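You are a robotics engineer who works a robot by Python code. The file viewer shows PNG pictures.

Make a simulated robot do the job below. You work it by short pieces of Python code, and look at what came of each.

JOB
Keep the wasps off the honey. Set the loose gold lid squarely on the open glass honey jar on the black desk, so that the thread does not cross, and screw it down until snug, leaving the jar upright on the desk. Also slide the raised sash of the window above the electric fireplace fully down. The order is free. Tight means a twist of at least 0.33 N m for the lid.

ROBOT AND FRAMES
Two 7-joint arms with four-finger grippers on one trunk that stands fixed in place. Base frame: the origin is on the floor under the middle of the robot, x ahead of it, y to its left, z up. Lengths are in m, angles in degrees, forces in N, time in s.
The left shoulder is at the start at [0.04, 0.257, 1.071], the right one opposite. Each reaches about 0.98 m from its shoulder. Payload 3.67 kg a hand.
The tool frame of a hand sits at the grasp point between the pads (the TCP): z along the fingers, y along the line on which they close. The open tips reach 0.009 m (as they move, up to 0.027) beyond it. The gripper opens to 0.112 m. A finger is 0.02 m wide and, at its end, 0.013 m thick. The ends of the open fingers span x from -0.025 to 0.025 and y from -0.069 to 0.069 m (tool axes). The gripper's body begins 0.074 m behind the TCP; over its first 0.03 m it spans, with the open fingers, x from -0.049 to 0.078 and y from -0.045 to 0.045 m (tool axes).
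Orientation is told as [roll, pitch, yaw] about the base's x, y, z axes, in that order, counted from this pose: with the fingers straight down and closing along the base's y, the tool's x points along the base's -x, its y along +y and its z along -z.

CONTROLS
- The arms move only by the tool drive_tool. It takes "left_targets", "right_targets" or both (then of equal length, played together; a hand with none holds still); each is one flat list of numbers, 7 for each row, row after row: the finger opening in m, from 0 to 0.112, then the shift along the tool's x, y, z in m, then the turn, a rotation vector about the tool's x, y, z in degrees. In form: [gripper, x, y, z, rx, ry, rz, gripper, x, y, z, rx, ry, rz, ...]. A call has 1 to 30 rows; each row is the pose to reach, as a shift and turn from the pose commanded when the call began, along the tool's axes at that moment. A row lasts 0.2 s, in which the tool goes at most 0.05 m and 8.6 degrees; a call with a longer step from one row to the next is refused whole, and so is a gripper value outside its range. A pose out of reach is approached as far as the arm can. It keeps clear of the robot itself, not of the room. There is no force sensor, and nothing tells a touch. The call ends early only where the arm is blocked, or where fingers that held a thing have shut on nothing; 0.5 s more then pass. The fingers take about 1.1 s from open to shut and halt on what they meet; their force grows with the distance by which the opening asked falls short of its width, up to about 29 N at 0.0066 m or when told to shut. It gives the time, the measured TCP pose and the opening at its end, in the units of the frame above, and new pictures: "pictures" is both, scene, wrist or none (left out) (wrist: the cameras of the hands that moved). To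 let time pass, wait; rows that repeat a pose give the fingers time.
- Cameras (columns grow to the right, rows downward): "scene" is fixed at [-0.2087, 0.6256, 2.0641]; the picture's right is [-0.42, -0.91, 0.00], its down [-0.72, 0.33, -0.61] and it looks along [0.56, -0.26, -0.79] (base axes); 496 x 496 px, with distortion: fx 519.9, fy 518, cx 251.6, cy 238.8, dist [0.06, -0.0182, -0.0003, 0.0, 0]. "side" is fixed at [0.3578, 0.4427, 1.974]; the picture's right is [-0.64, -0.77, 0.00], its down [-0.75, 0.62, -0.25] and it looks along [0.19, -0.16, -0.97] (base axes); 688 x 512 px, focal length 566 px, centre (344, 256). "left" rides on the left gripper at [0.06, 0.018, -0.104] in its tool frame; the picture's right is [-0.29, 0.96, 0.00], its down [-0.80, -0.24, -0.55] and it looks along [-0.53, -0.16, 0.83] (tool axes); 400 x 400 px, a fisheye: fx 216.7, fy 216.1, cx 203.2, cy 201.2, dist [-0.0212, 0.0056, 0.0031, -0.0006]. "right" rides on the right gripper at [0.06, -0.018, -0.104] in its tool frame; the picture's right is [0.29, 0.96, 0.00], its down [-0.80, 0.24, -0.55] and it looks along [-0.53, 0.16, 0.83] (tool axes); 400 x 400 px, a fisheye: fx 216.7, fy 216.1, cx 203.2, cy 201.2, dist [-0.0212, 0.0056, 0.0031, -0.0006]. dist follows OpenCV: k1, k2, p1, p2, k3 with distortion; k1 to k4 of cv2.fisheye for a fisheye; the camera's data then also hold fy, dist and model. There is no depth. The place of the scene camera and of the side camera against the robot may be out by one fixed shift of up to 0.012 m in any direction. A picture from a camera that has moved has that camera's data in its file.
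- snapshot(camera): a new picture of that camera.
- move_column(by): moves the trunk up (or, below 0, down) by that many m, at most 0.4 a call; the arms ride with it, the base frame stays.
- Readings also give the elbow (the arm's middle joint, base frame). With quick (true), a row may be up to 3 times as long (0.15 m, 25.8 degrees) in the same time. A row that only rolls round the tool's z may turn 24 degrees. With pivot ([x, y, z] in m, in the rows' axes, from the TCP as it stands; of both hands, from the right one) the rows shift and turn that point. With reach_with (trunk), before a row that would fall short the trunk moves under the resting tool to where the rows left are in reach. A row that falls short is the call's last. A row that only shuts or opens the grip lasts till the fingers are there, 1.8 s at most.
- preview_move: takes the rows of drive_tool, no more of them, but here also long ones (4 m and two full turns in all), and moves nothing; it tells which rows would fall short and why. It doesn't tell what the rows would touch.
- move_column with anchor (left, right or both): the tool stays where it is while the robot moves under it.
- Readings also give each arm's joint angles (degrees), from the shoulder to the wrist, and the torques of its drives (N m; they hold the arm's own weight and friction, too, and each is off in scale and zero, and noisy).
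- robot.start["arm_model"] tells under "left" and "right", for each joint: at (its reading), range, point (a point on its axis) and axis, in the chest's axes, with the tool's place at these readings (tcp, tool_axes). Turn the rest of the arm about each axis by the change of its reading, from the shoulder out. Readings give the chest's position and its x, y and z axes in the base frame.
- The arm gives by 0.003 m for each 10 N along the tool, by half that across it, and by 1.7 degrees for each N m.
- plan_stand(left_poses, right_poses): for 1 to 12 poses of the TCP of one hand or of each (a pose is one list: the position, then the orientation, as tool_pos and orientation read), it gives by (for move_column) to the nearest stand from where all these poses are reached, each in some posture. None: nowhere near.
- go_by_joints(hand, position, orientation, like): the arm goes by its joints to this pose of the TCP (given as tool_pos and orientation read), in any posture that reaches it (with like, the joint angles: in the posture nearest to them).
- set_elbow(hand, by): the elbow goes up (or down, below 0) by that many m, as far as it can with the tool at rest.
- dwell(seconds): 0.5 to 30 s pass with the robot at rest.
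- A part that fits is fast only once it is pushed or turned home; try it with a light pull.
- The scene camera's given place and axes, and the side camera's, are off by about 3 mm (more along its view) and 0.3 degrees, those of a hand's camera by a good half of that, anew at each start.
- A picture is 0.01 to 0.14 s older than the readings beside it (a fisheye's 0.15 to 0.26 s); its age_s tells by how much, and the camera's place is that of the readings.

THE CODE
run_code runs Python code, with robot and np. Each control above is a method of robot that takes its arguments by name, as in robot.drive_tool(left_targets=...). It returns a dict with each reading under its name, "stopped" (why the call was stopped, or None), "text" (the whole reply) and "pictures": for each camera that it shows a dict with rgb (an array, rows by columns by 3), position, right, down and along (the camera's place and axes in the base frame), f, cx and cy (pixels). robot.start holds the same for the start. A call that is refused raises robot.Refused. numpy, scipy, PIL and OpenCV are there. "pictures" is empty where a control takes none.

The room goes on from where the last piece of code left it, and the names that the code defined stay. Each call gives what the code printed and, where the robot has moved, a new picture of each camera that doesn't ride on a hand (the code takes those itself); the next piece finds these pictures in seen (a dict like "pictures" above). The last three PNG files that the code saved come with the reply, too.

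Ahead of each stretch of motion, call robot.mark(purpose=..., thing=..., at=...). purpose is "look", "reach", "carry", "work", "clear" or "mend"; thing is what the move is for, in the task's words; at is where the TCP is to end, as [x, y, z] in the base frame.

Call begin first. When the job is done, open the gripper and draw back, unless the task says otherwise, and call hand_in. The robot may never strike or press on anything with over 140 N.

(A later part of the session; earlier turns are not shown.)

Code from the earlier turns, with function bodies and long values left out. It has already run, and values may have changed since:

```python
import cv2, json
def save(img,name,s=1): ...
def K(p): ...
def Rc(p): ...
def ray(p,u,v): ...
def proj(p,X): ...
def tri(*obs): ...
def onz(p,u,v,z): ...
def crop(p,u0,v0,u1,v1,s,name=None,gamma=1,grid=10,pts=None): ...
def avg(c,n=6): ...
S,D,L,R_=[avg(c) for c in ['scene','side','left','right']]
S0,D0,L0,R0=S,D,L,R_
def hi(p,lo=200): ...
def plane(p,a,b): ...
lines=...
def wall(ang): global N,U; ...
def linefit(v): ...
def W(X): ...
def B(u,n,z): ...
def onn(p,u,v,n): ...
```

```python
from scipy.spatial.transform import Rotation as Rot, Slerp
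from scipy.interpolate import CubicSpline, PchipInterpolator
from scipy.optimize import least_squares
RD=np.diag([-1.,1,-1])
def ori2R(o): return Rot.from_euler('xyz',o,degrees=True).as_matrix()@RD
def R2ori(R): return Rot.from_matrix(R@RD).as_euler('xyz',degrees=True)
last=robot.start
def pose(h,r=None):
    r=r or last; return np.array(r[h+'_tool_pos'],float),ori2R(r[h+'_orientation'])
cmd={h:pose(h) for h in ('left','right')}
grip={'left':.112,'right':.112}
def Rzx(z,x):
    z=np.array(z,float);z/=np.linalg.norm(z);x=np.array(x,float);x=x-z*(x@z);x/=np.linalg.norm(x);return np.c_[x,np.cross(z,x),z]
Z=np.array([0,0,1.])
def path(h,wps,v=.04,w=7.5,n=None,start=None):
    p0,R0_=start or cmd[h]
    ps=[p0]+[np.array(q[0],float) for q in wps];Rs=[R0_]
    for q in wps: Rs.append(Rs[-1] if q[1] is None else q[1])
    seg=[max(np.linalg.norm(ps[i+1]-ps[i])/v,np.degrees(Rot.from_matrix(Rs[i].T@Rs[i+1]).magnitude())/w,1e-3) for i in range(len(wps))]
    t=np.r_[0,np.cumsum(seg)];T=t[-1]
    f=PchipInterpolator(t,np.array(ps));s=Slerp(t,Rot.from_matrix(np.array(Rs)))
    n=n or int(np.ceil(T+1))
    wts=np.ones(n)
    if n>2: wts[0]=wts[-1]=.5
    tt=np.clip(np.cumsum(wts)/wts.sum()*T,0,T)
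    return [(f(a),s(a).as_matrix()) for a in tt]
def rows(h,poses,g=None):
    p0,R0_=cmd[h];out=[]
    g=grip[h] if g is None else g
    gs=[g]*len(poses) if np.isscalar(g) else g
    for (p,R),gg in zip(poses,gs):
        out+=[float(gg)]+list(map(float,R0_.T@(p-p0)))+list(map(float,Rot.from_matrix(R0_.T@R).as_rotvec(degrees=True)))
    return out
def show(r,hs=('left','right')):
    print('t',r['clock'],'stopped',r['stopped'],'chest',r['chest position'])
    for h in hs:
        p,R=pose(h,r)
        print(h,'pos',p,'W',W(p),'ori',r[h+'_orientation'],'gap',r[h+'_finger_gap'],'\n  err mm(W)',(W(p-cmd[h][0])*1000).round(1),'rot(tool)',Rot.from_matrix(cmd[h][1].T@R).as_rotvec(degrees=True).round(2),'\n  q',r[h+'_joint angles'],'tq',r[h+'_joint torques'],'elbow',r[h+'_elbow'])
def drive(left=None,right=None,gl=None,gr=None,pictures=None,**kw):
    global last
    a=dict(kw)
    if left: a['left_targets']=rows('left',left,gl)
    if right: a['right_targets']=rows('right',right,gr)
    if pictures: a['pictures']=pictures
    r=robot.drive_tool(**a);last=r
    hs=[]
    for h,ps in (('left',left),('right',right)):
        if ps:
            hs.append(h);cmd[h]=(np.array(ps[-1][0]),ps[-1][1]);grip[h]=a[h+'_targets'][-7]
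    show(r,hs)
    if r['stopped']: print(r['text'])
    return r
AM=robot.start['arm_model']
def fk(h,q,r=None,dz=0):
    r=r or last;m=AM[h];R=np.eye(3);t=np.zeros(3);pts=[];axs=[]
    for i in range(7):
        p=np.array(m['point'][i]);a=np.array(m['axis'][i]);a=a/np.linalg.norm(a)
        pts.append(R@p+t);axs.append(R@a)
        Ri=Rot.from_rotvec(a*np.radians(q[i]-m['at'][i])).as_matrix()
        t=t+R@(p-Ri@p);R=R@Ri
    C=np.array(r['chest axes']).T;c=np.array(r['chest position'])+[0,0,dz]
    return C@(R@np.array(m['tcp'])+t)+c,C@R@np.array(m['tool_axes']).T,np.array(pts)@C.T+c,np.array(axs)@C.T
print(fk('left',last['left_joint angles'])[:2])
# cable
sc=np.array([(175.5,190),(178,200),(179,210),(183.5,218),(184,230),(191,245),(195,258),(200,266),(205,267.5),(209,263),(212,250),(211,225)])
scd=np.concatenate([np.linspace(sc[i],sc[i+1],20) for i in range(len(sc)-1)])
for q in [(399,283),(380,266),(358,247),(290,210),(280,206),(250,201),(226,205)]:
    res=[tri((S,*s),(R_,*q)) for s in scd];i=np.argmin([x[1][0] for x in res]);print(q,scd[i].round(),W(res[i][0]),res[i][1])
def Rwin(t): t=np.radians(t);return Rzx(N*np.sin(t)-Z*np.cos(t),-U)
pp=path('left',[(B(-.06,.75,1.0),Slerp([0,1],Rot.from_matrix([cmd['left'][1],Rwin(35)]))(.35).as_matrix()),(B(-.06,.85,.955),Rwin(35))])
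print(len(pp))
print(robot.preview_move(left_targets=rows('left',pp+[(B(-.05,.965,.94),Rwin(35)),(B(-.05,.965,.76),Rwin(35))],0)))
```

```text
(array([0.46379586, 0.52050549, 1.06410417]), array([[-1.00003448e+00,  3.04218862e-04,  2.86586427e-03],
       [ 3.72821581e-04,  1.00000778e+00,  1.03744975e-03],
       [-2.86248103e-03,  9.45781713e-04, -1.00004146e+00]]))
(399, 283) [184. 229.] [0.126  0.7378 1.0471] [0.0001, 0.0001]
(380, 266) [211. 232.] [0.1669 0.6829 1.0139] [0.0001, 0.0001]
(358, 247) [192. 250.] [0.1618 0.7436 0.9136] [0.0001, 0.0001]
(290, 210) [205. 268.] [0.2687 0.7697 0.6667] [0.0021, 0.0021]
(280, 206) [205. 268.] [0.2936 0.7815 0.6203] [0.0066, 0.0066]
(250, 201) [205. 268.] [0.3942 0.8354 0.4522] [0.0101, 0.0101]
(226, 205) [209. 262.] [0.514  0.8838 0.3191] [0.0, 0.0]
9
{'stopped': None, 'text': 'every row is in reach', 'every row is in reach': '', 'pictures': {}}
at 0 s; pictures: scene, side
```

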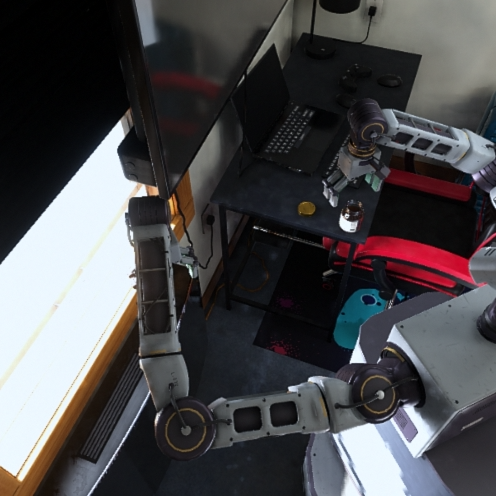

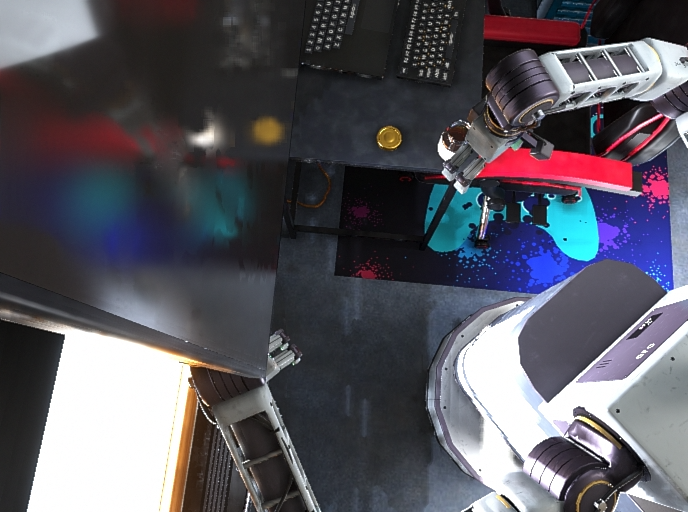

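```python
robot.mark(purpose='reach',thing='raised sash of the window',at=list(map(float,pp[-1][0])))
r=drive(left=pp,gl=list(np.linspace(.1,0,len(pp)-2))+[0,0])
L1=avg('left');S1=avg('scene');R1=avg('right')
crop(L1,0,0,400,400,2.5,'a.png',grid=20)
crop(L1,200,50,400,300,4,'b.png',gamma=4,grid=20)
```

```text
t 2.9 stopped None chest [0.0043, 0.0016, 1.0705]
left pos [0.5547 0.6431 0.956 ] W [-0.0596  0.8472  0.956 ] ori [35.0, -0.3, -44.8] gap 0.0 
  err mm(W) [ 0.4 -2.8  1. ] rot(tool) [ 0.   -0.25 -0.17] 
  q [106.2, 90.6, -96.7, 103.4, 62.3, -79.9, -31.5] tq [11.63, -5.09, 16.84, 0.81, -0.84, 0.63, -0.11] elbow [0.0689, 0.6085, 1.0766]
at 3 s; pictures: scene, side, a.png, b.png
```

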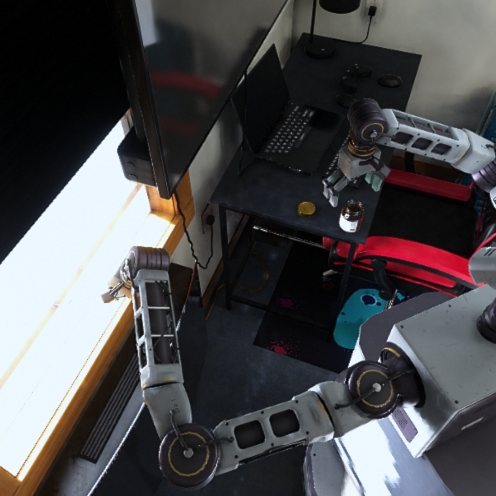

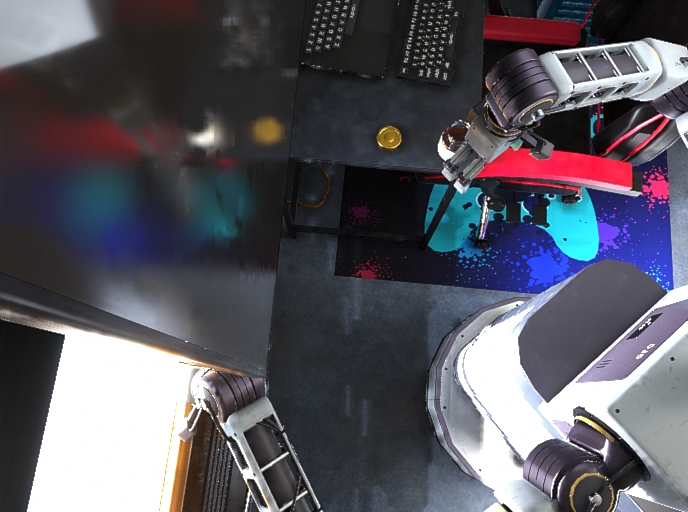

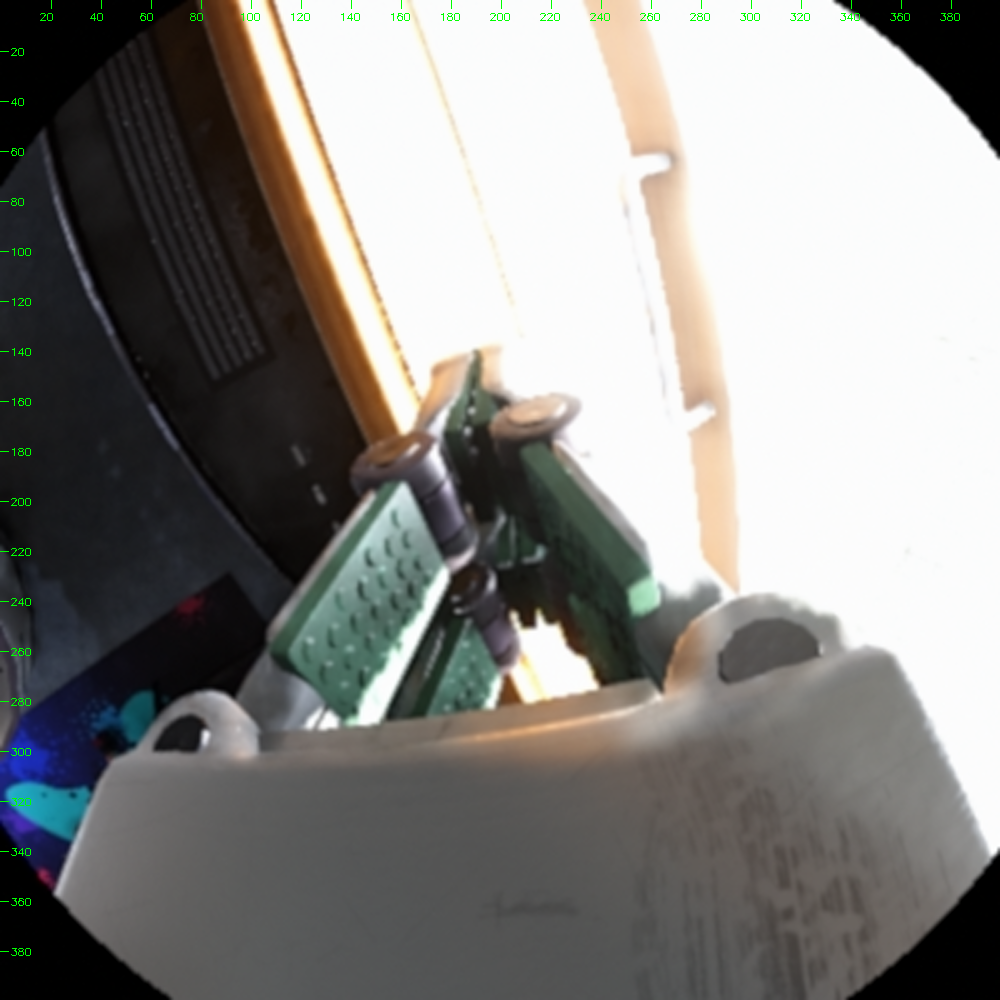

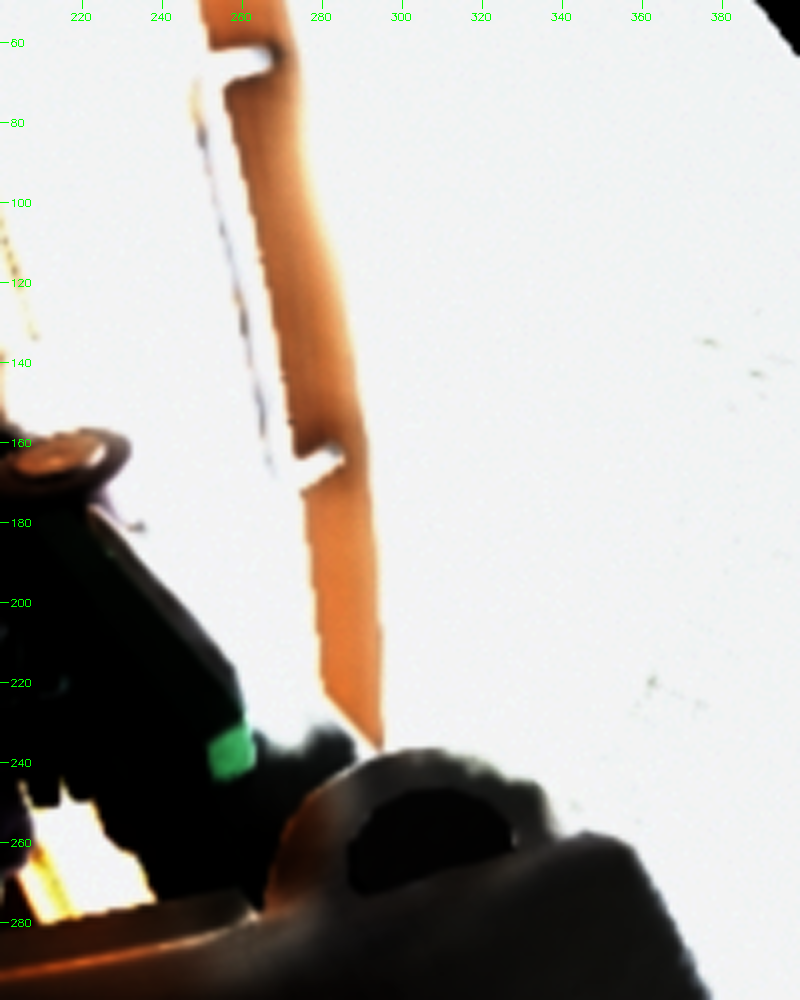

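```python
def triW(*o):
    X,e=tri(*o);return W(X),e
print('far post base',triW((L1,283.5,163),(R_,389,265.5)),triW((L1,283.5,163),(S,81,267)))
print('near post base',triW((L1,266,63.5),(S,55.5,303.5)))
lines['rail_lo'].append((L1,(234,2),(279,215)));lines['rail_hi'].append((L1,(258,2),(295,230)))
lines['A'].append((L1,(95,2),(159,168)));lines['B'].append((L1,(109,2),(166,156)));lines['C'].append((L1,(164,2),(208,133)))
for k in ['A','B','C','rail_lo','rail_hi']:
    print(k,*linefit(lines[k]));print('   hand only',*linefit([x for x in lines[k] if x[0].get('model')=='fisheye']))
for n in (1.0,1.01,1.02):
    a=onn(L1,266,63.5,n);b=onn(L1,283.5,163,n);z=(a[2]+b[2])/2
    print(n,a,b,'bar',W(onz(L1,252.5,80,z)),W(onz(L1,262,120,z)),W(onz(L1,269,158,z)),'rail',onn(L1,277,195,n),onn(L1,294,195,n))
crop(hi(R1),330,220,400,310,10,'a.png')
crop(hi(L1,150),230,40,310,190,7,'b.png')
crop(S1,100,150,210,260,9,'c.png',gamma=1.5)
```

```text
far post base (array([0.0054, 0.9938, 0.8928]), [0.0035, 0.0035]) (array([0.0283, 1.0261, 0.8707]), [0.0014, 0.0014])
near post base (array([-0.1122,  1.0043,  0.8966]), [0.007, 0.007])
A [0.8993 0.7352] [ 0.0115  0.0101 -0.0017 -0.0027 -0.0013 -0.0029  0.0006 -0.0007 -0.0074
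 -0.0062]
   hand only [0.8928 0.7384] [ 0.0025  0.0015  0.0001 -0.0015 -0.002  -0.0008]
B [0.9177 0.7364] [ 0.0098  0.0077 -0.0032 -0.004  -0.0003 -0.0005  0.0001  0.0026 -0.006
 -0.0063]
   hand only [0.9098 0.7419] [ 0.001   0.0002 -0.0001 -0.0003 -0.0003 -0.0006]
C [1.0351 0.6894] [ 0.0026  0.0049  0.0018  0.0027 -0.0059 -0.0061]
   hand only [0.9872 0.7552] [-0.0004  0.0003  0.0001 -0.0001]
rail_lo [1.0094 0.8706] [ 0.0029  0.004  -0.0029 -0.0025 -0.0004  0.0069 -0.0028 -0.0046]
   hand only [0.9917 0.8821] [ 0.0003  0.0006 -0.0037  0.0035  0.0005 -0.0012]
rail_hi [1.0184 0.8909] [ 0.0015 -0.0012 -0.001  -0.0018 -0.0001  0.0001  0.0025  0.0001]
   hand only [1.0173 0.8916] [-0.0008 -0.0016 -0.0003 -0.0001  0.0026  0.0002]
1.0 [-0.1172  1.      0.8937] [0.0094 1.     0.8921] bar [-0.1024  0.9725  0.8929] [-0.057   0.9729  0.8929] [-0.0102  0.9729  0.8929] rail [0.0672 1.     0.8731] [0.0553 1.     0.9052]
1.01 [-0.1171  1.01    0.8857] [0.016  1.01   0.8839] bar [-0.1015  0.9811  0.8848] [-0.0538  0.9816  0.8848] [-0.0046  0.9816  0.8848] rail [0.0767 1.01   0.864 ] [0.0642 1.01   0.8977]
1.02 [-0.1169  1.02    0.8776] [0.0226 1.02   0.8758] bar [-0.1006  0.9898  0.8767] [-0.0506  0.9903  0.8767] [0.0011 0.9902 0.8767] rail [0.0862 1.02   0.855 ] [0.0731 1.02   0.8903]
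at 3 s; pictures: a.png, b.png, c.png
```

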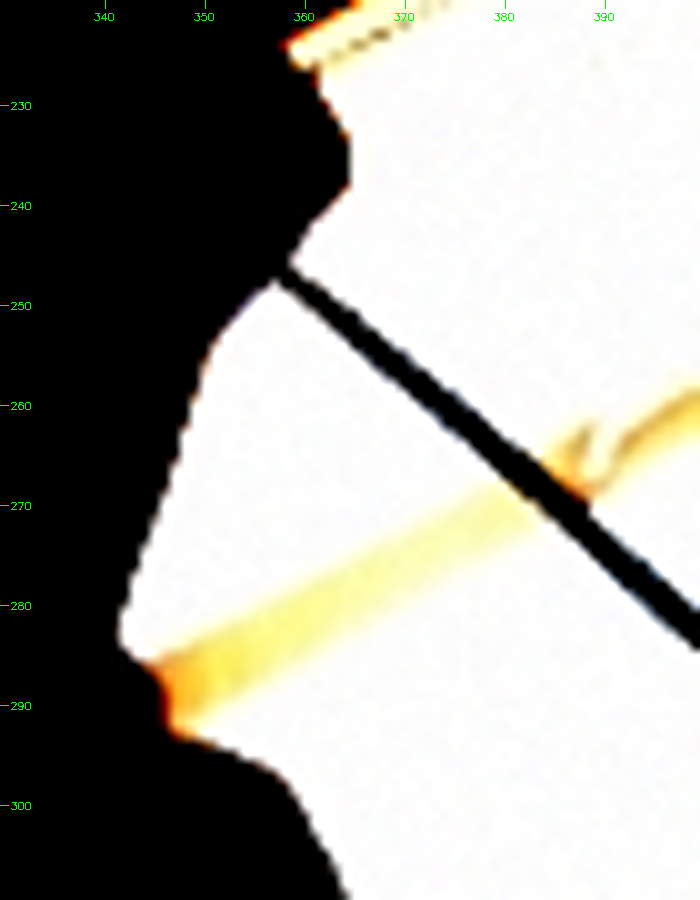

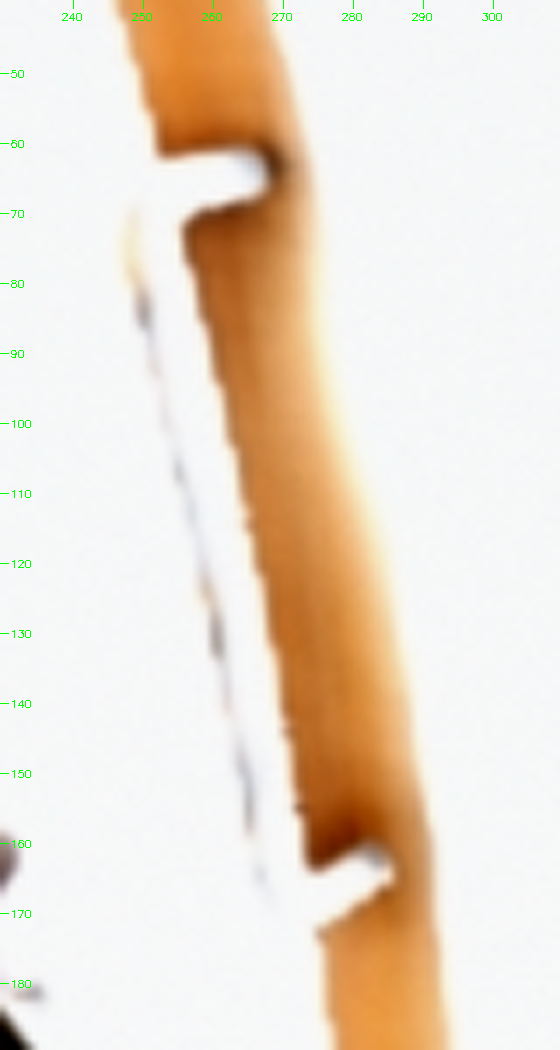

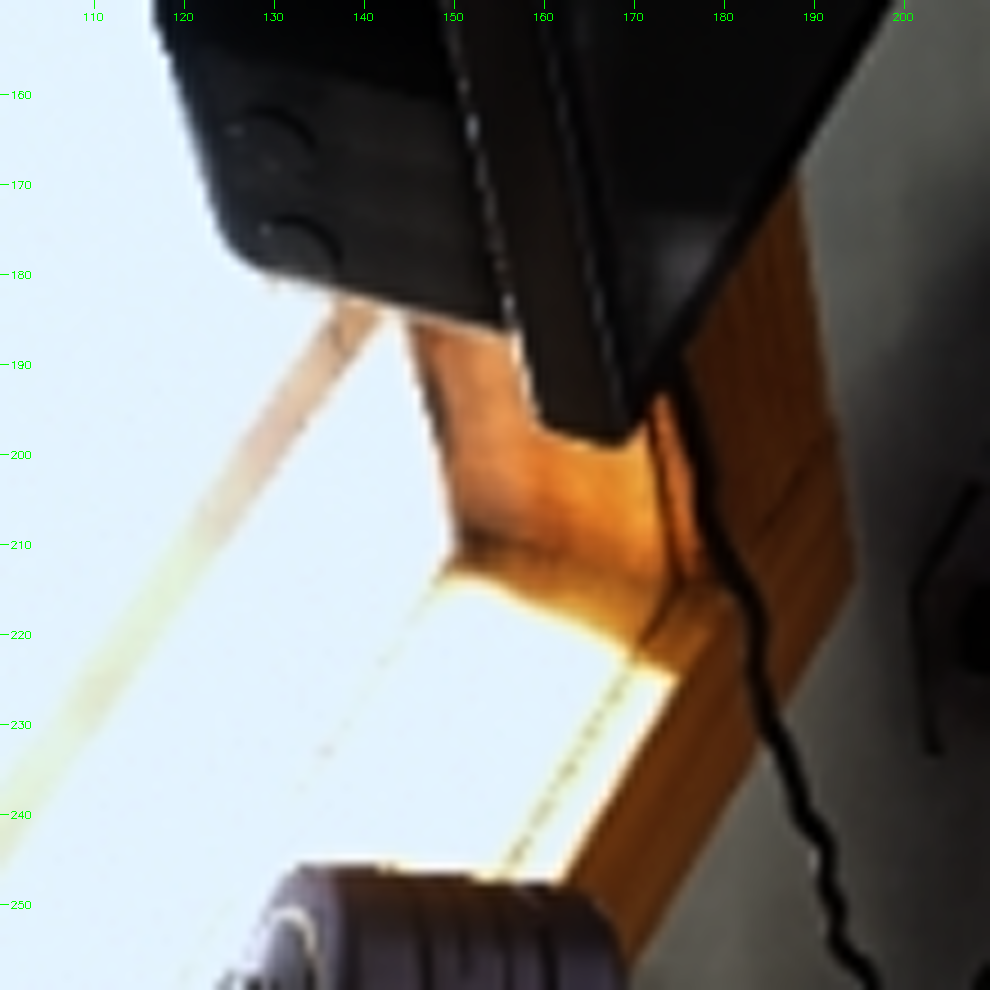

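```python
Rw=Rwin(30)
def tipat(u,n,z,R): return B(u,n,z)-.027*R[:,2]
pp=path('left',[(tipat(-.054,.966,.93,Rw),Rw)],v=.035)
robot.mark(purpose='reach',thing='raised sash of the window',at=list(map(float,pp[-1][0])))
r=drive(left=pp,gl=0)
L2=avg('left');S2=avg('scene')
crop(L2,0,0,400,400,2.5,'a.png',grid=20,pts=proj(L2,[B(u,.972,.893) for u in np.linspace(-.117,.009,10)]))
crop(L2,100,0,300,280,4,'b.png',gamma=3,grid=20)
```

```text
t 4.1 stopped None chest [0.005, 0.003, 1.0703]
left pos [0.6329 0.7139 0.9557] W [-0.054   0.9525  0.9557] ori [29.9, -0.1, -44.8] gap 0.0 
  err mm(W) [0.  0.  2.3] rot(tool) [ 0.1  -0.09 -0.05] 
  q [107.6, 75.8, -100.8, 74.4, 71.6, -75.3, -44.9] tq [16.3, -5.63, 15.8, 0.79, -0.7, 0.8, -0.08] elbow [0.1543, 0.5881, 1.1022]
at 4 s; pictures: scene, side, a.png, b.png
```

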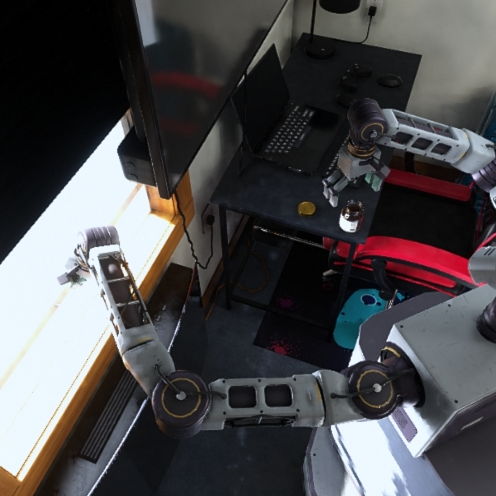

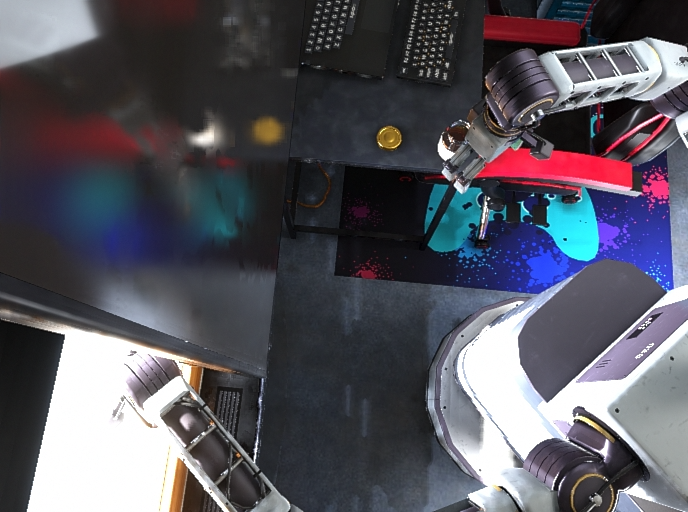

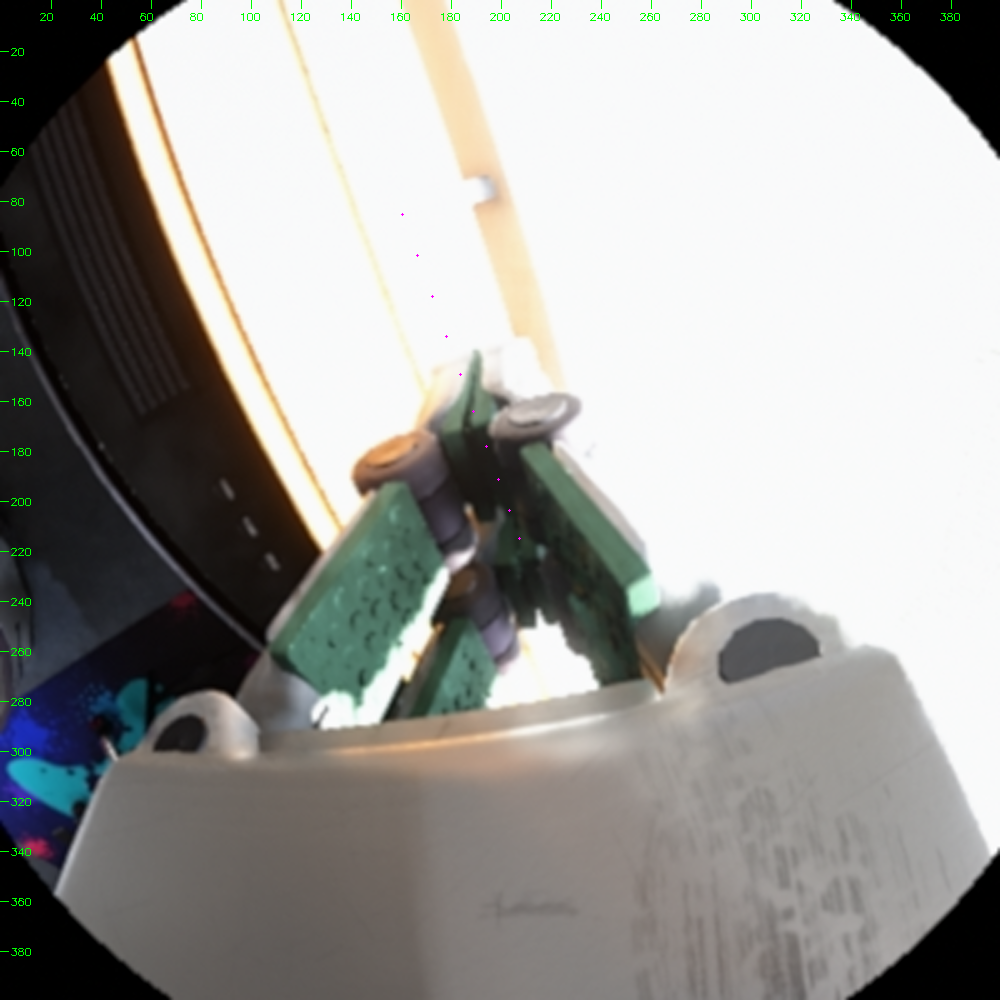

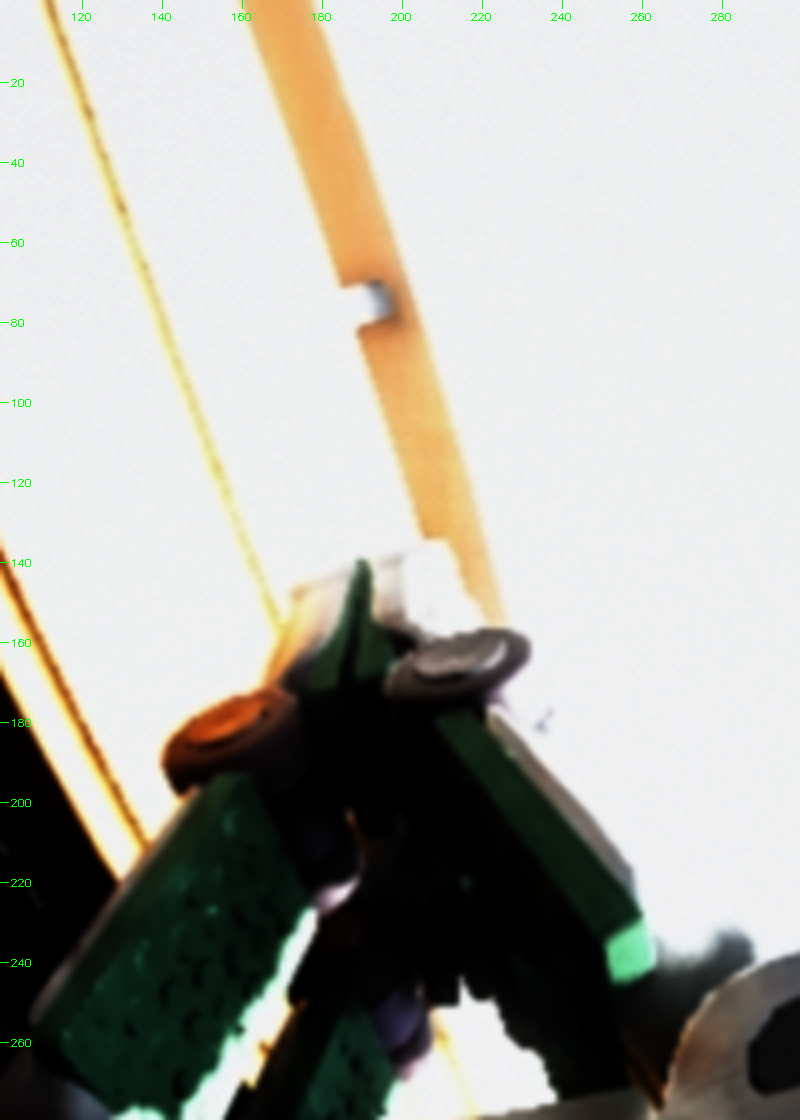

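```python
print('near post base',triW((L1,265.5,63.7),(L2,195,74.5)))
lines['rail_lo'].append((L2,(163,2),(205,132)));lines['rail_hi'].append((L2,(179.5,2),(226,155)))
lines['A'].append((L2,(45,28),(127,216)));lines['B'].append((L2,(55,18),(135,208)));lines['C'].append((L2,(112.5,2),(169,155)))
for k in ['A','B','C','rail_lo','rail_hi']:
    print(k,'   hand only',*linefit([x for x in lines[k] if x[0].get('model')=='fisheye']),linefit(lines[k][-2:])[0])
def tool(h,X,r=None):
    p,R=pose(h,r);return (np.array(X)-p)@R
def fromtool(h,X,r=None):
    p,R=pose(h,r);return np.array(X)@R.T+p
print(proj(L2,fromtool('left',[[.025,y,.027] for y in (-.013,0,.013)])))
def wrench(h,r,r0):
    p,R,pts,ax=fk(h,r[h+'_joint angles'],r)
    J=np.c_[np.cross(ax,p-pts),ax]
    dt=np.array(r[h+'_joint torques'])-r0[h+'_joint torques']
    return np.linalg.lstsq(J[:,:3],dt,rcond=None)[0]
rfree=last
```

```text
near post base (array([-0.117 ,  1.0046,  0.8892]), [0.0, 0.0])
A    hand only [0.8951 0.7355] [ 0.0019  0.0009  0.0011 -0.0005 -0.0034 -0.0022  0.0025  0.0002] [0.8957 0.7232]
B    hand only [0.9128 0.7383] [ 0.0002 -0.0006  0.001   0.0009 -0.0019 -0.0022  0.0023  0.0007] [0.9142 0.7278]
C    hand only [0.9988 0.7387] [ 0.0005  0.0012 -0.0011 -0.0012  0.0006  0.    ] [1.0003 0.7341]
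rail_lo    hand only [1.0032 0.8745] [-0.0016 -0.0013 -0.0014  0.0059 -0.0015 -0.0033  0.0029  0.0009] [1.0097 0.8654]
rail_hi    hand only [1.0091 0.8964] [ 0.0004 -0.0003 -0.0017 -0.0015  0.0035  0.0012  0.     -0.0019] [1.0041 0.9031]
[[171.91696985 143.80071333]
 [191.40770824 137.85771757]
 [211.51078057 132.15642597]]
at 4 s; pictures: none, as the robot has not moved
```

```python
Rw=Rwin(25)
pp=[(tipat(-.054,.975,.92,Rwin(27)),Rwin(27))]+[(tipat(-.054,.979,z,Rw),Rw) for z in (.905,.893,.88,.863,.845,.827,.809,.792,.778,.768)]
robot.mark(purpose='work',thing='raised sash of the window',at=list(map(float,tipat(-.054,.979,.755,Rw))))
r=drive(left=pp,gl=0)
print(W(wrench('left',r,rfree)),'tip',W(fromtool('left',[0,0,.027])))
L3=avg('left');S3=avg('scene');R3=avg('right')
crop(L3,0,0,400,400,2.5,'a.png',grid=20)
crop(hi(S3),0,100,200,496,3,'b.png',grid=20)
crop(hi(R3),270,170,400,370,5,'c.png',grid=20)
```

```text
t 6.6 stopped None chest [0.0029, -0.0001, 1.0704]
left pos [0.6435 0.7225 0.8035] W [-0.0525  0.9661  0.8035] ori [25.4, 0.0, -44.8] gap 0.0 
  err mm(W) [ 1.5 -1.5 11. ] rot(tool) [-0.4 -0.   0. ] 
  q [93.8, 70.6, -105.4, 64.7, 78.3, -60.5, -45.1] tq [7.94, -2.44, 4.71, 0.76, 0.46, 0.02, -0.19] elbow [0.1886, 0.5788, 1.0739]
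[ -3.6667  -0.1728 -16.4732] tip [-0.0525  0.9777  0.7791]
at 7 s; pictures: scene, side, a.png, b.png, c.png
```

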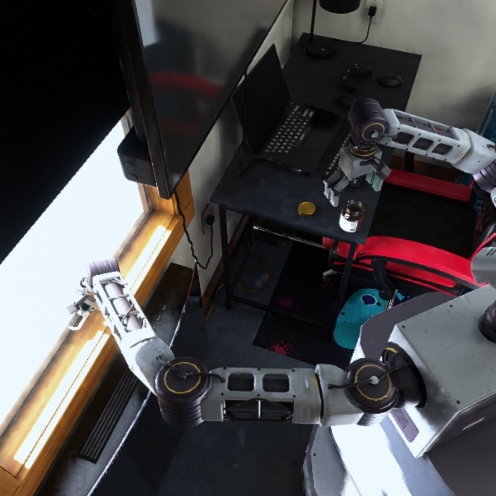

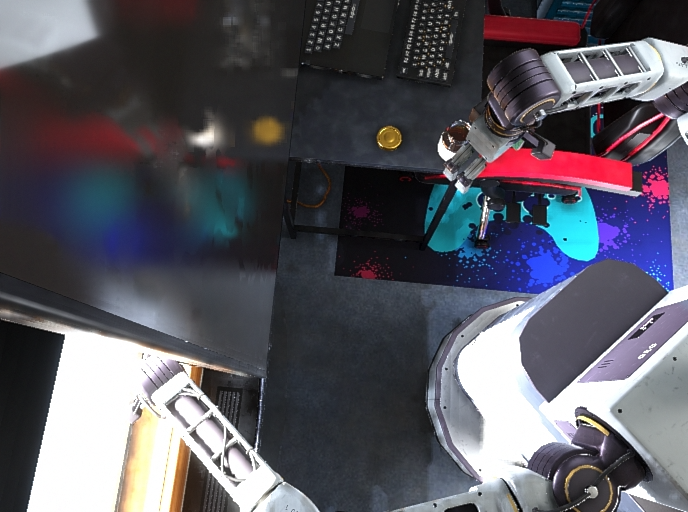

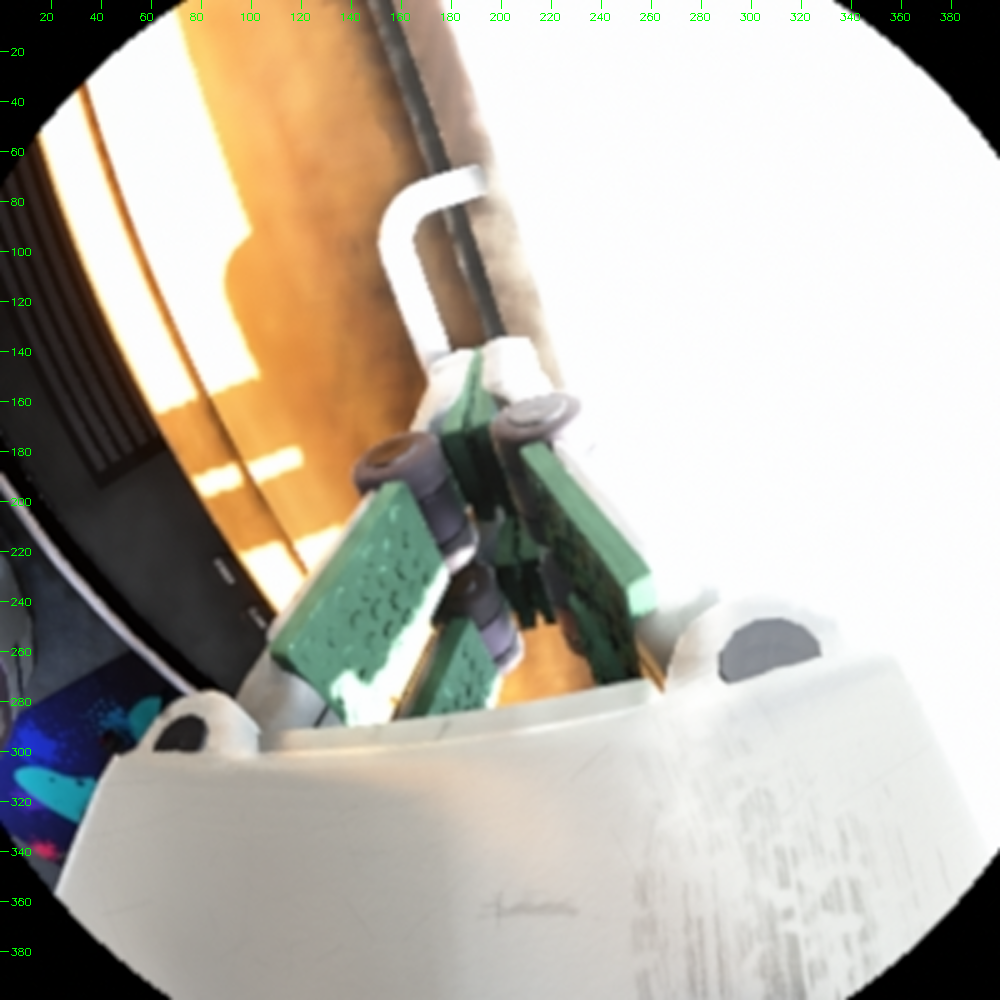

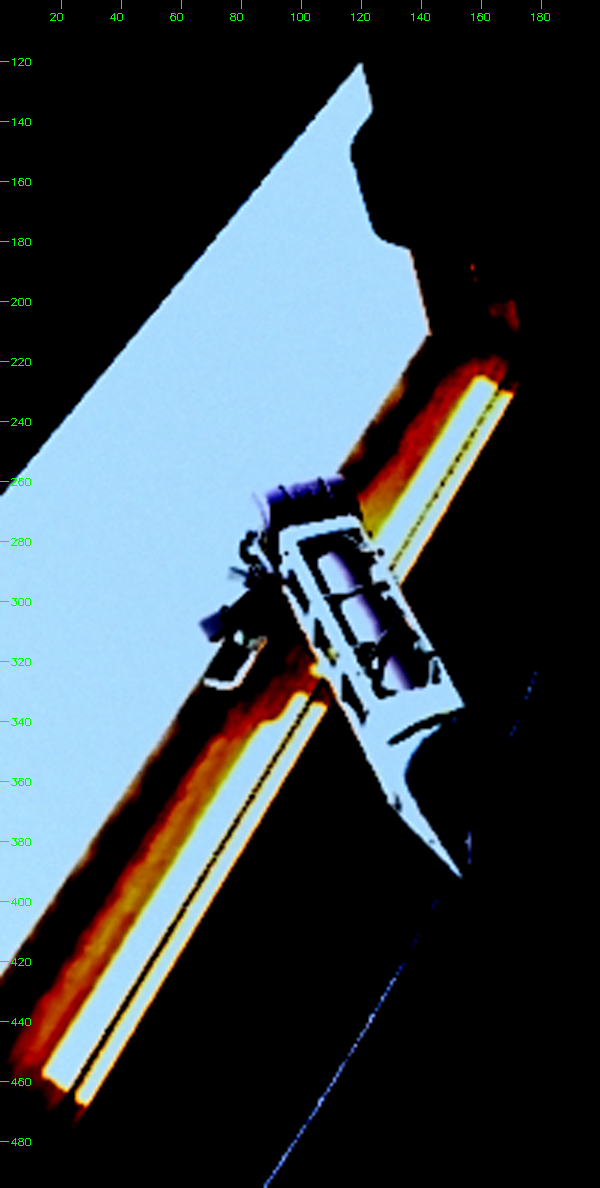

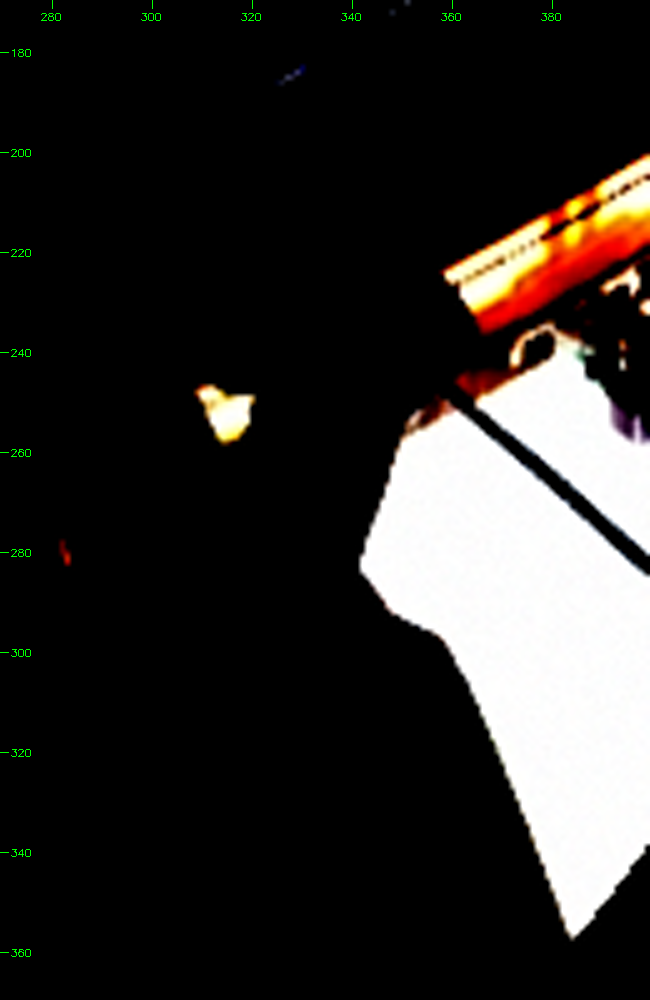

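```python
r3=r
a=onn(L3,194,70.5,1.0046);print('post',a)
print('bar',W(onz(L3,172.5,134,a[2])),tool('left',onz(L3,172.5,134,a[2])),W(onz(L3,166,135,a[2])),W(onz(L3,179,133,a[2])))
print('rail lo',onn(L3,169,31,1.0046),'strip lo',onn(L3,160,34,1.0046),W(onz(L3,160,34,.735)))
crop(L3,130,0,250,170,6,'a.png',grid=10)
crop(R3,330,200,400,280,12,'b.png',grid=10)
crop(S3,0,280,130,480,5,'c.png',grid=10)
```

```text
post [-0.1177  1.0046  0.7548]
bar [-0.0783  0.9736  0.7548] [ 0.02578332 -0.01410088  0.04721573] [-0.0795  0.9689  0.7548] [-0.077   0.9784  0.7548]
rail lo [-0.1584  1.0046  0.7339] strip lo [-0.1639  1.0046  0.7104] [-0.1573  0.9963  0.735 ]
at 7 s; pictures: a.png, b.png, c.png
```

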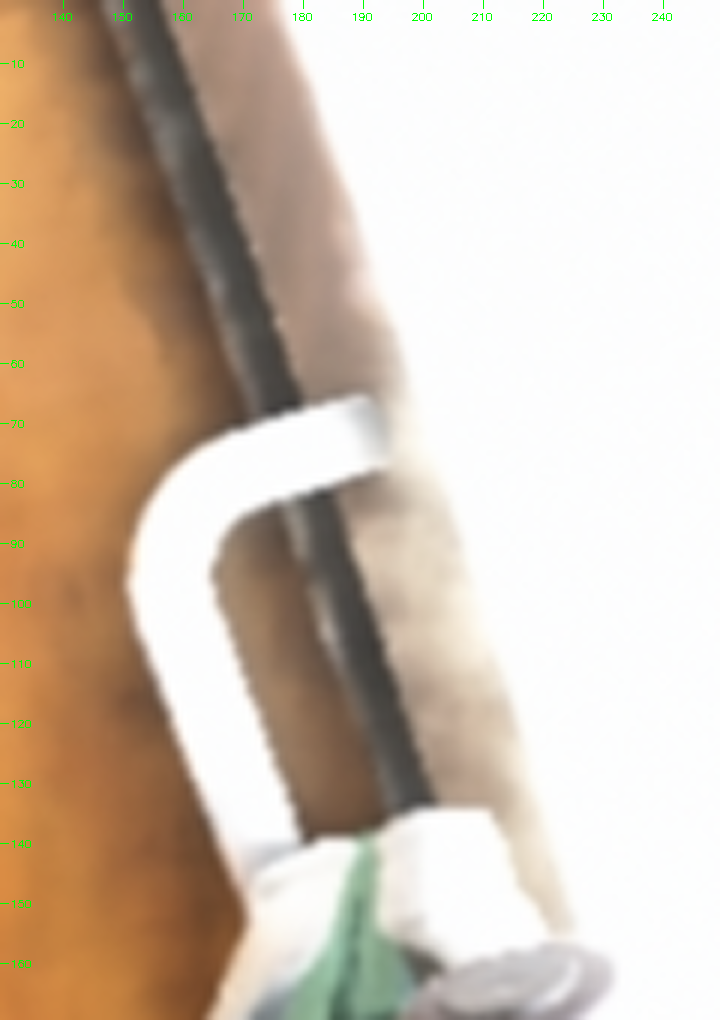

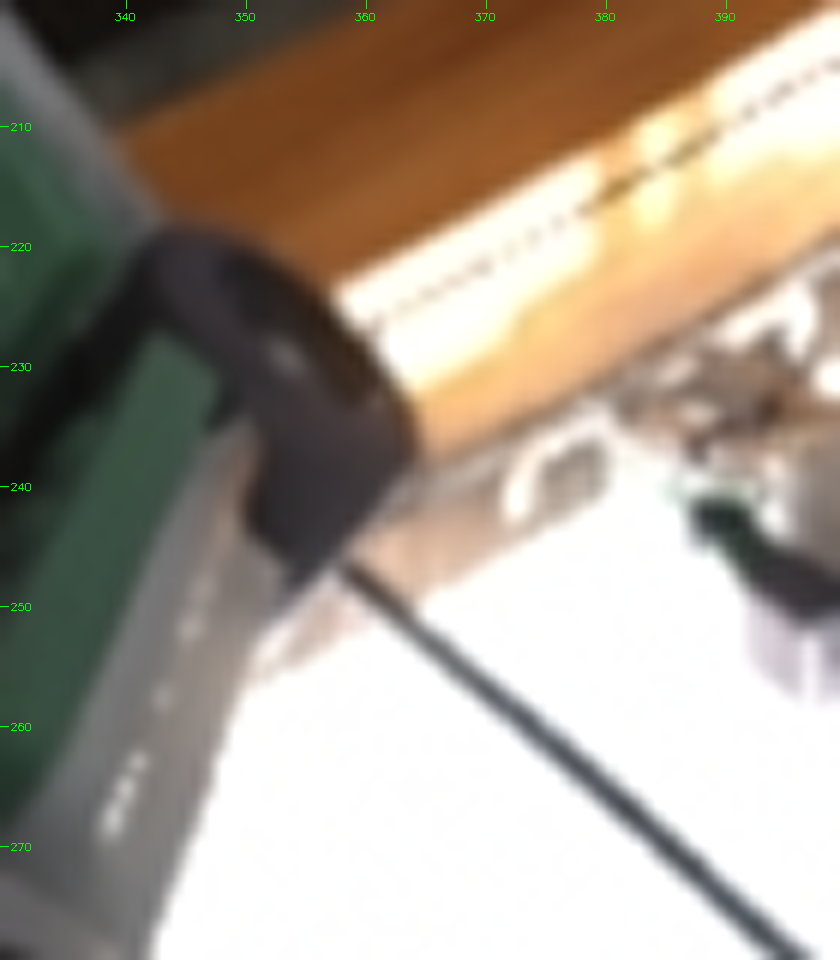

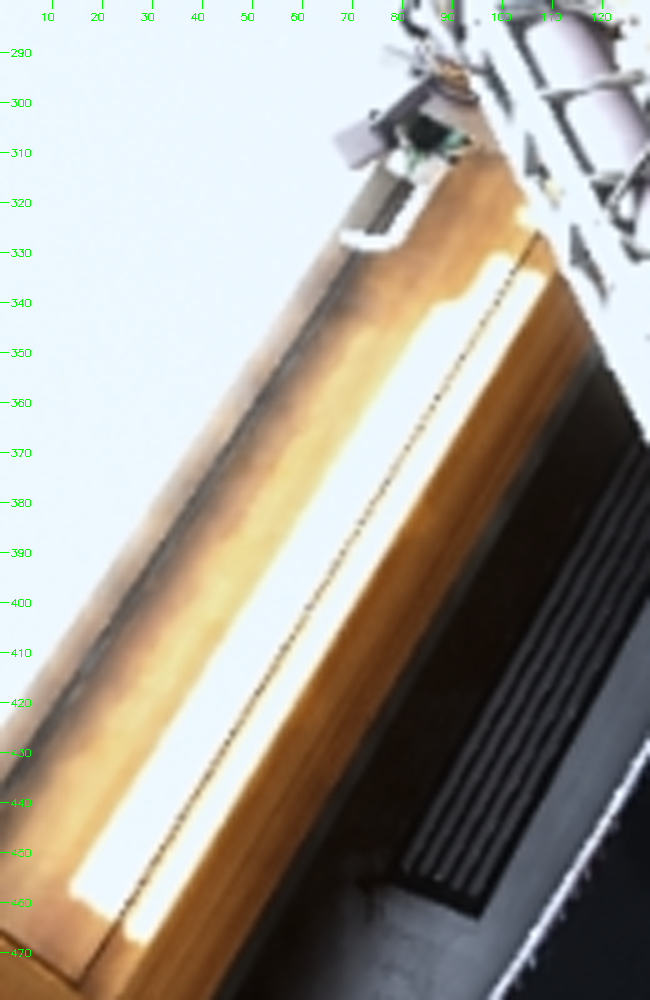

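```python
pp=[(tipat(-.054,.978,z,Rw),Rw) for z in (.763,.758)]
r=drive(left=pp,gl=0);r4=r
print(W(wrench('left',r,r3)),'tip',W(fromtool('left',[0,0,.027])))
L4=avg('left');R4=avg('right')
crop(L4,130,0,250,170,6,'a.png',grid=10)
crop(R4,330,200,400,280,12,'b.png',grid=10)
```

```text
t 7.4 stopped None chest [0.002, -0.0007, 1.0709]
left pos [0.6433 0.7222 0.8033] W [-0.0524  0.9657  0.8033] ori [26.1, 0.0, -44.8] gap 0.0 
  err mm(W) [ 1.6 -0.8 20.8] rot(tool) [-1.1 -0.   0. ] 
  q [93.4, 70.6, -105.3, 64.9, 77.7, -59.9, -44.7] tq [-0.34, -2.49, -3.91, 3.04, 1.74, -1.11, -0.05] elbow [0.1869, 0.5785, 1.0719]
[  0.0628  -3.4377 -14.9726] tip [-0.0524  0.9776  0.7791]
at 7 s; pictures: scene, side, a.png, b.png
```

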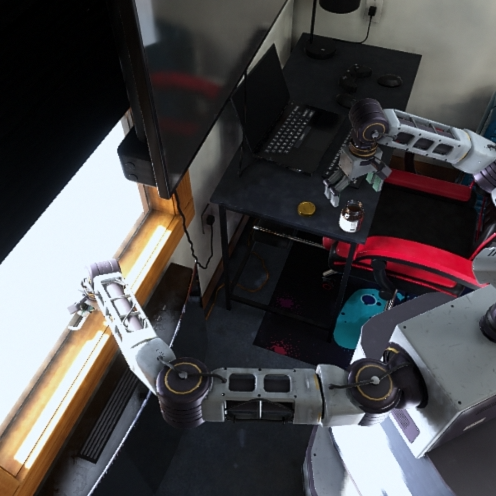

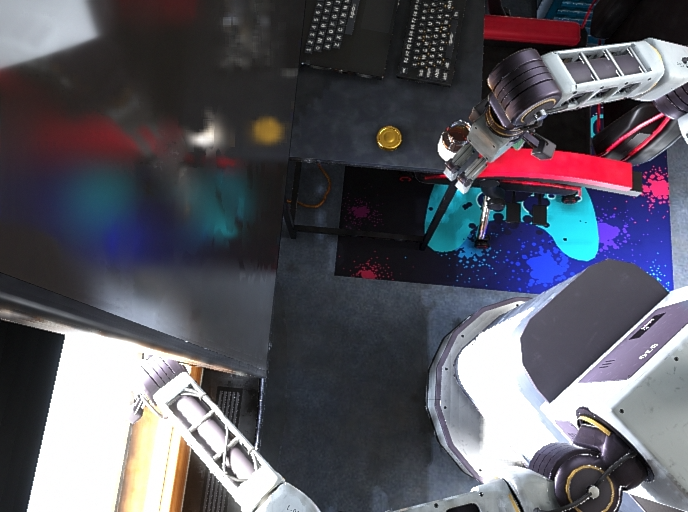

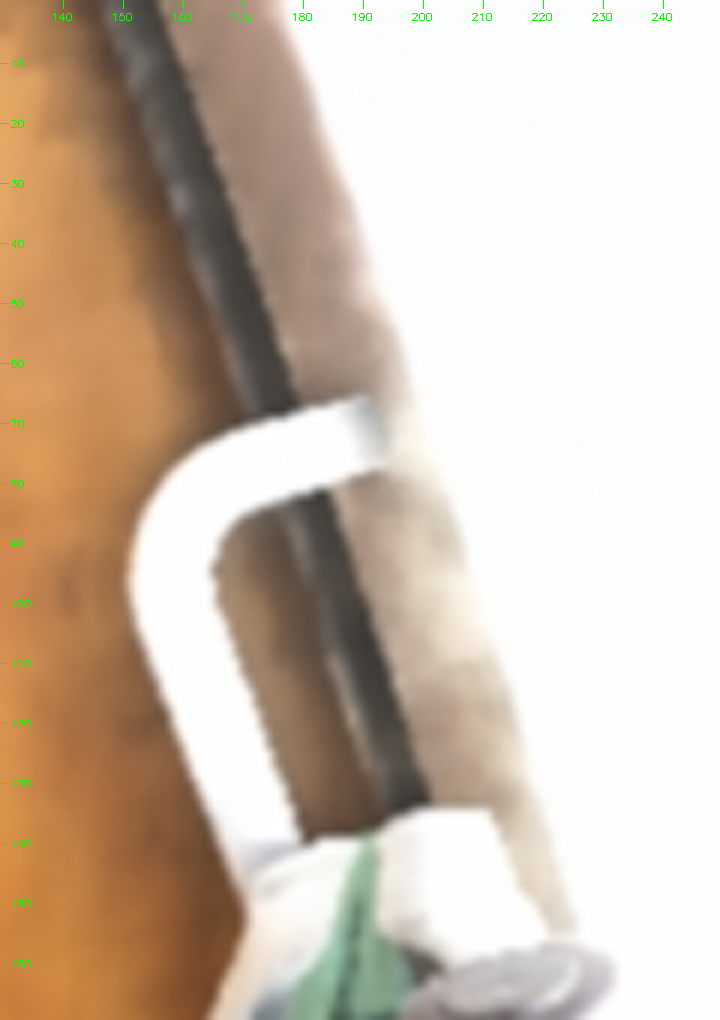

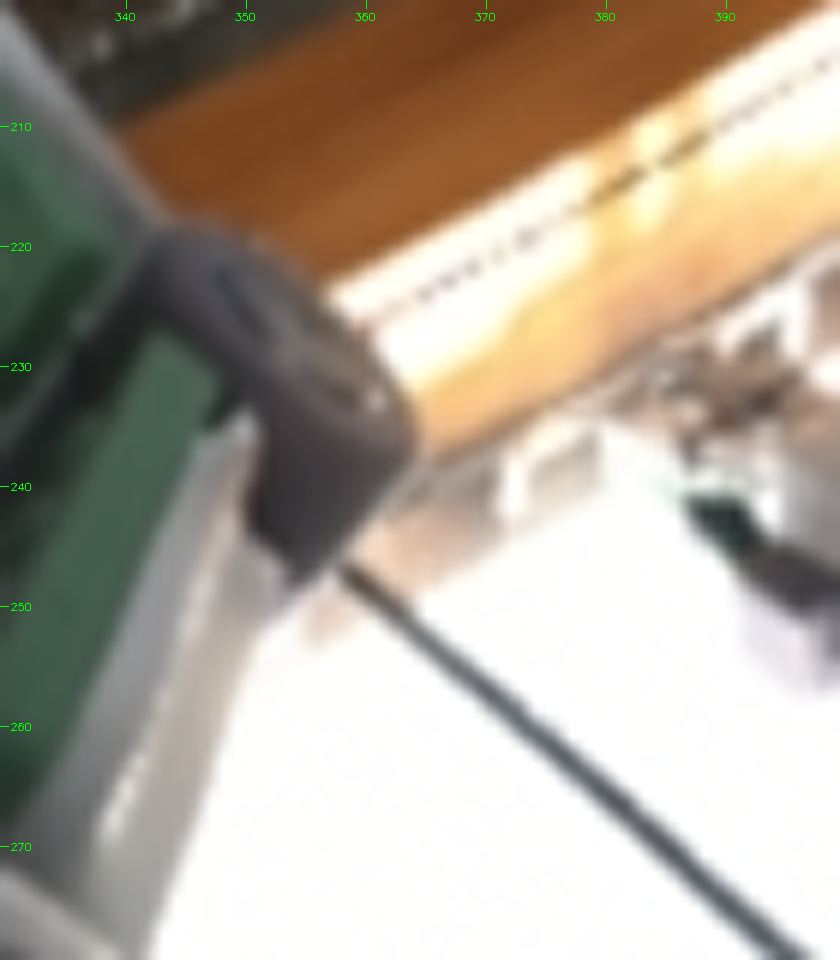

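```python
from scipy.ndimage import map_coordinates
def strip(p,u0,u1,ss,n0=.997,z0=.736):
    us=np.linspace(u0,u1,60);out=[]
    for s in ss:
        pts=[B(u,n0+min(s,0),z0+max(s,0)) for u in us];q=proj(p,pts)
        out.append([map_coordinates(p['f32'][...,c],[q[:,1],q[:,0]],order=1).mean() for c in range(3)])
    return np.array(out)
ss=np.arange(.07,-.12,-.0002)
S4=avg('scene');D4=avg('side')
cols=[('L1',L1,-.3,-.12),('L2',L2,-.25,-.13),('L4',L4,-.18,-.135),('R0',R0,-.12,.03),('R3',R3,.025,.06),('R4',R4,.025,.06),('S0',S0,-.3,-.16),('S4',S4,-.3,-.16),('D4',D4,-.3,-.16)]
im=np.concatenate([np.repeat(strip(p,a,b,ss)[:,None],100,1) for _,p,a,b in cols],1).clip(0,255).astype(np.uint8).copy()
for i,c in enumerate(cols): cv2.putText(im,c[0],(i*100+40,15),0,.5,(0,0,255),1)
for i in range(0,len(ss),50): cv2.putText(im,'%d'%round(ss[i]*1000),(8,i+4),0,.4,(0,0,255),1);[cv2.line(im,(x,i),(x+6,i),(0,0,255),1) for x in range(0,900,100)]
save(im,'a.png')
```

```text
at 7 s; pictures: a.png
```

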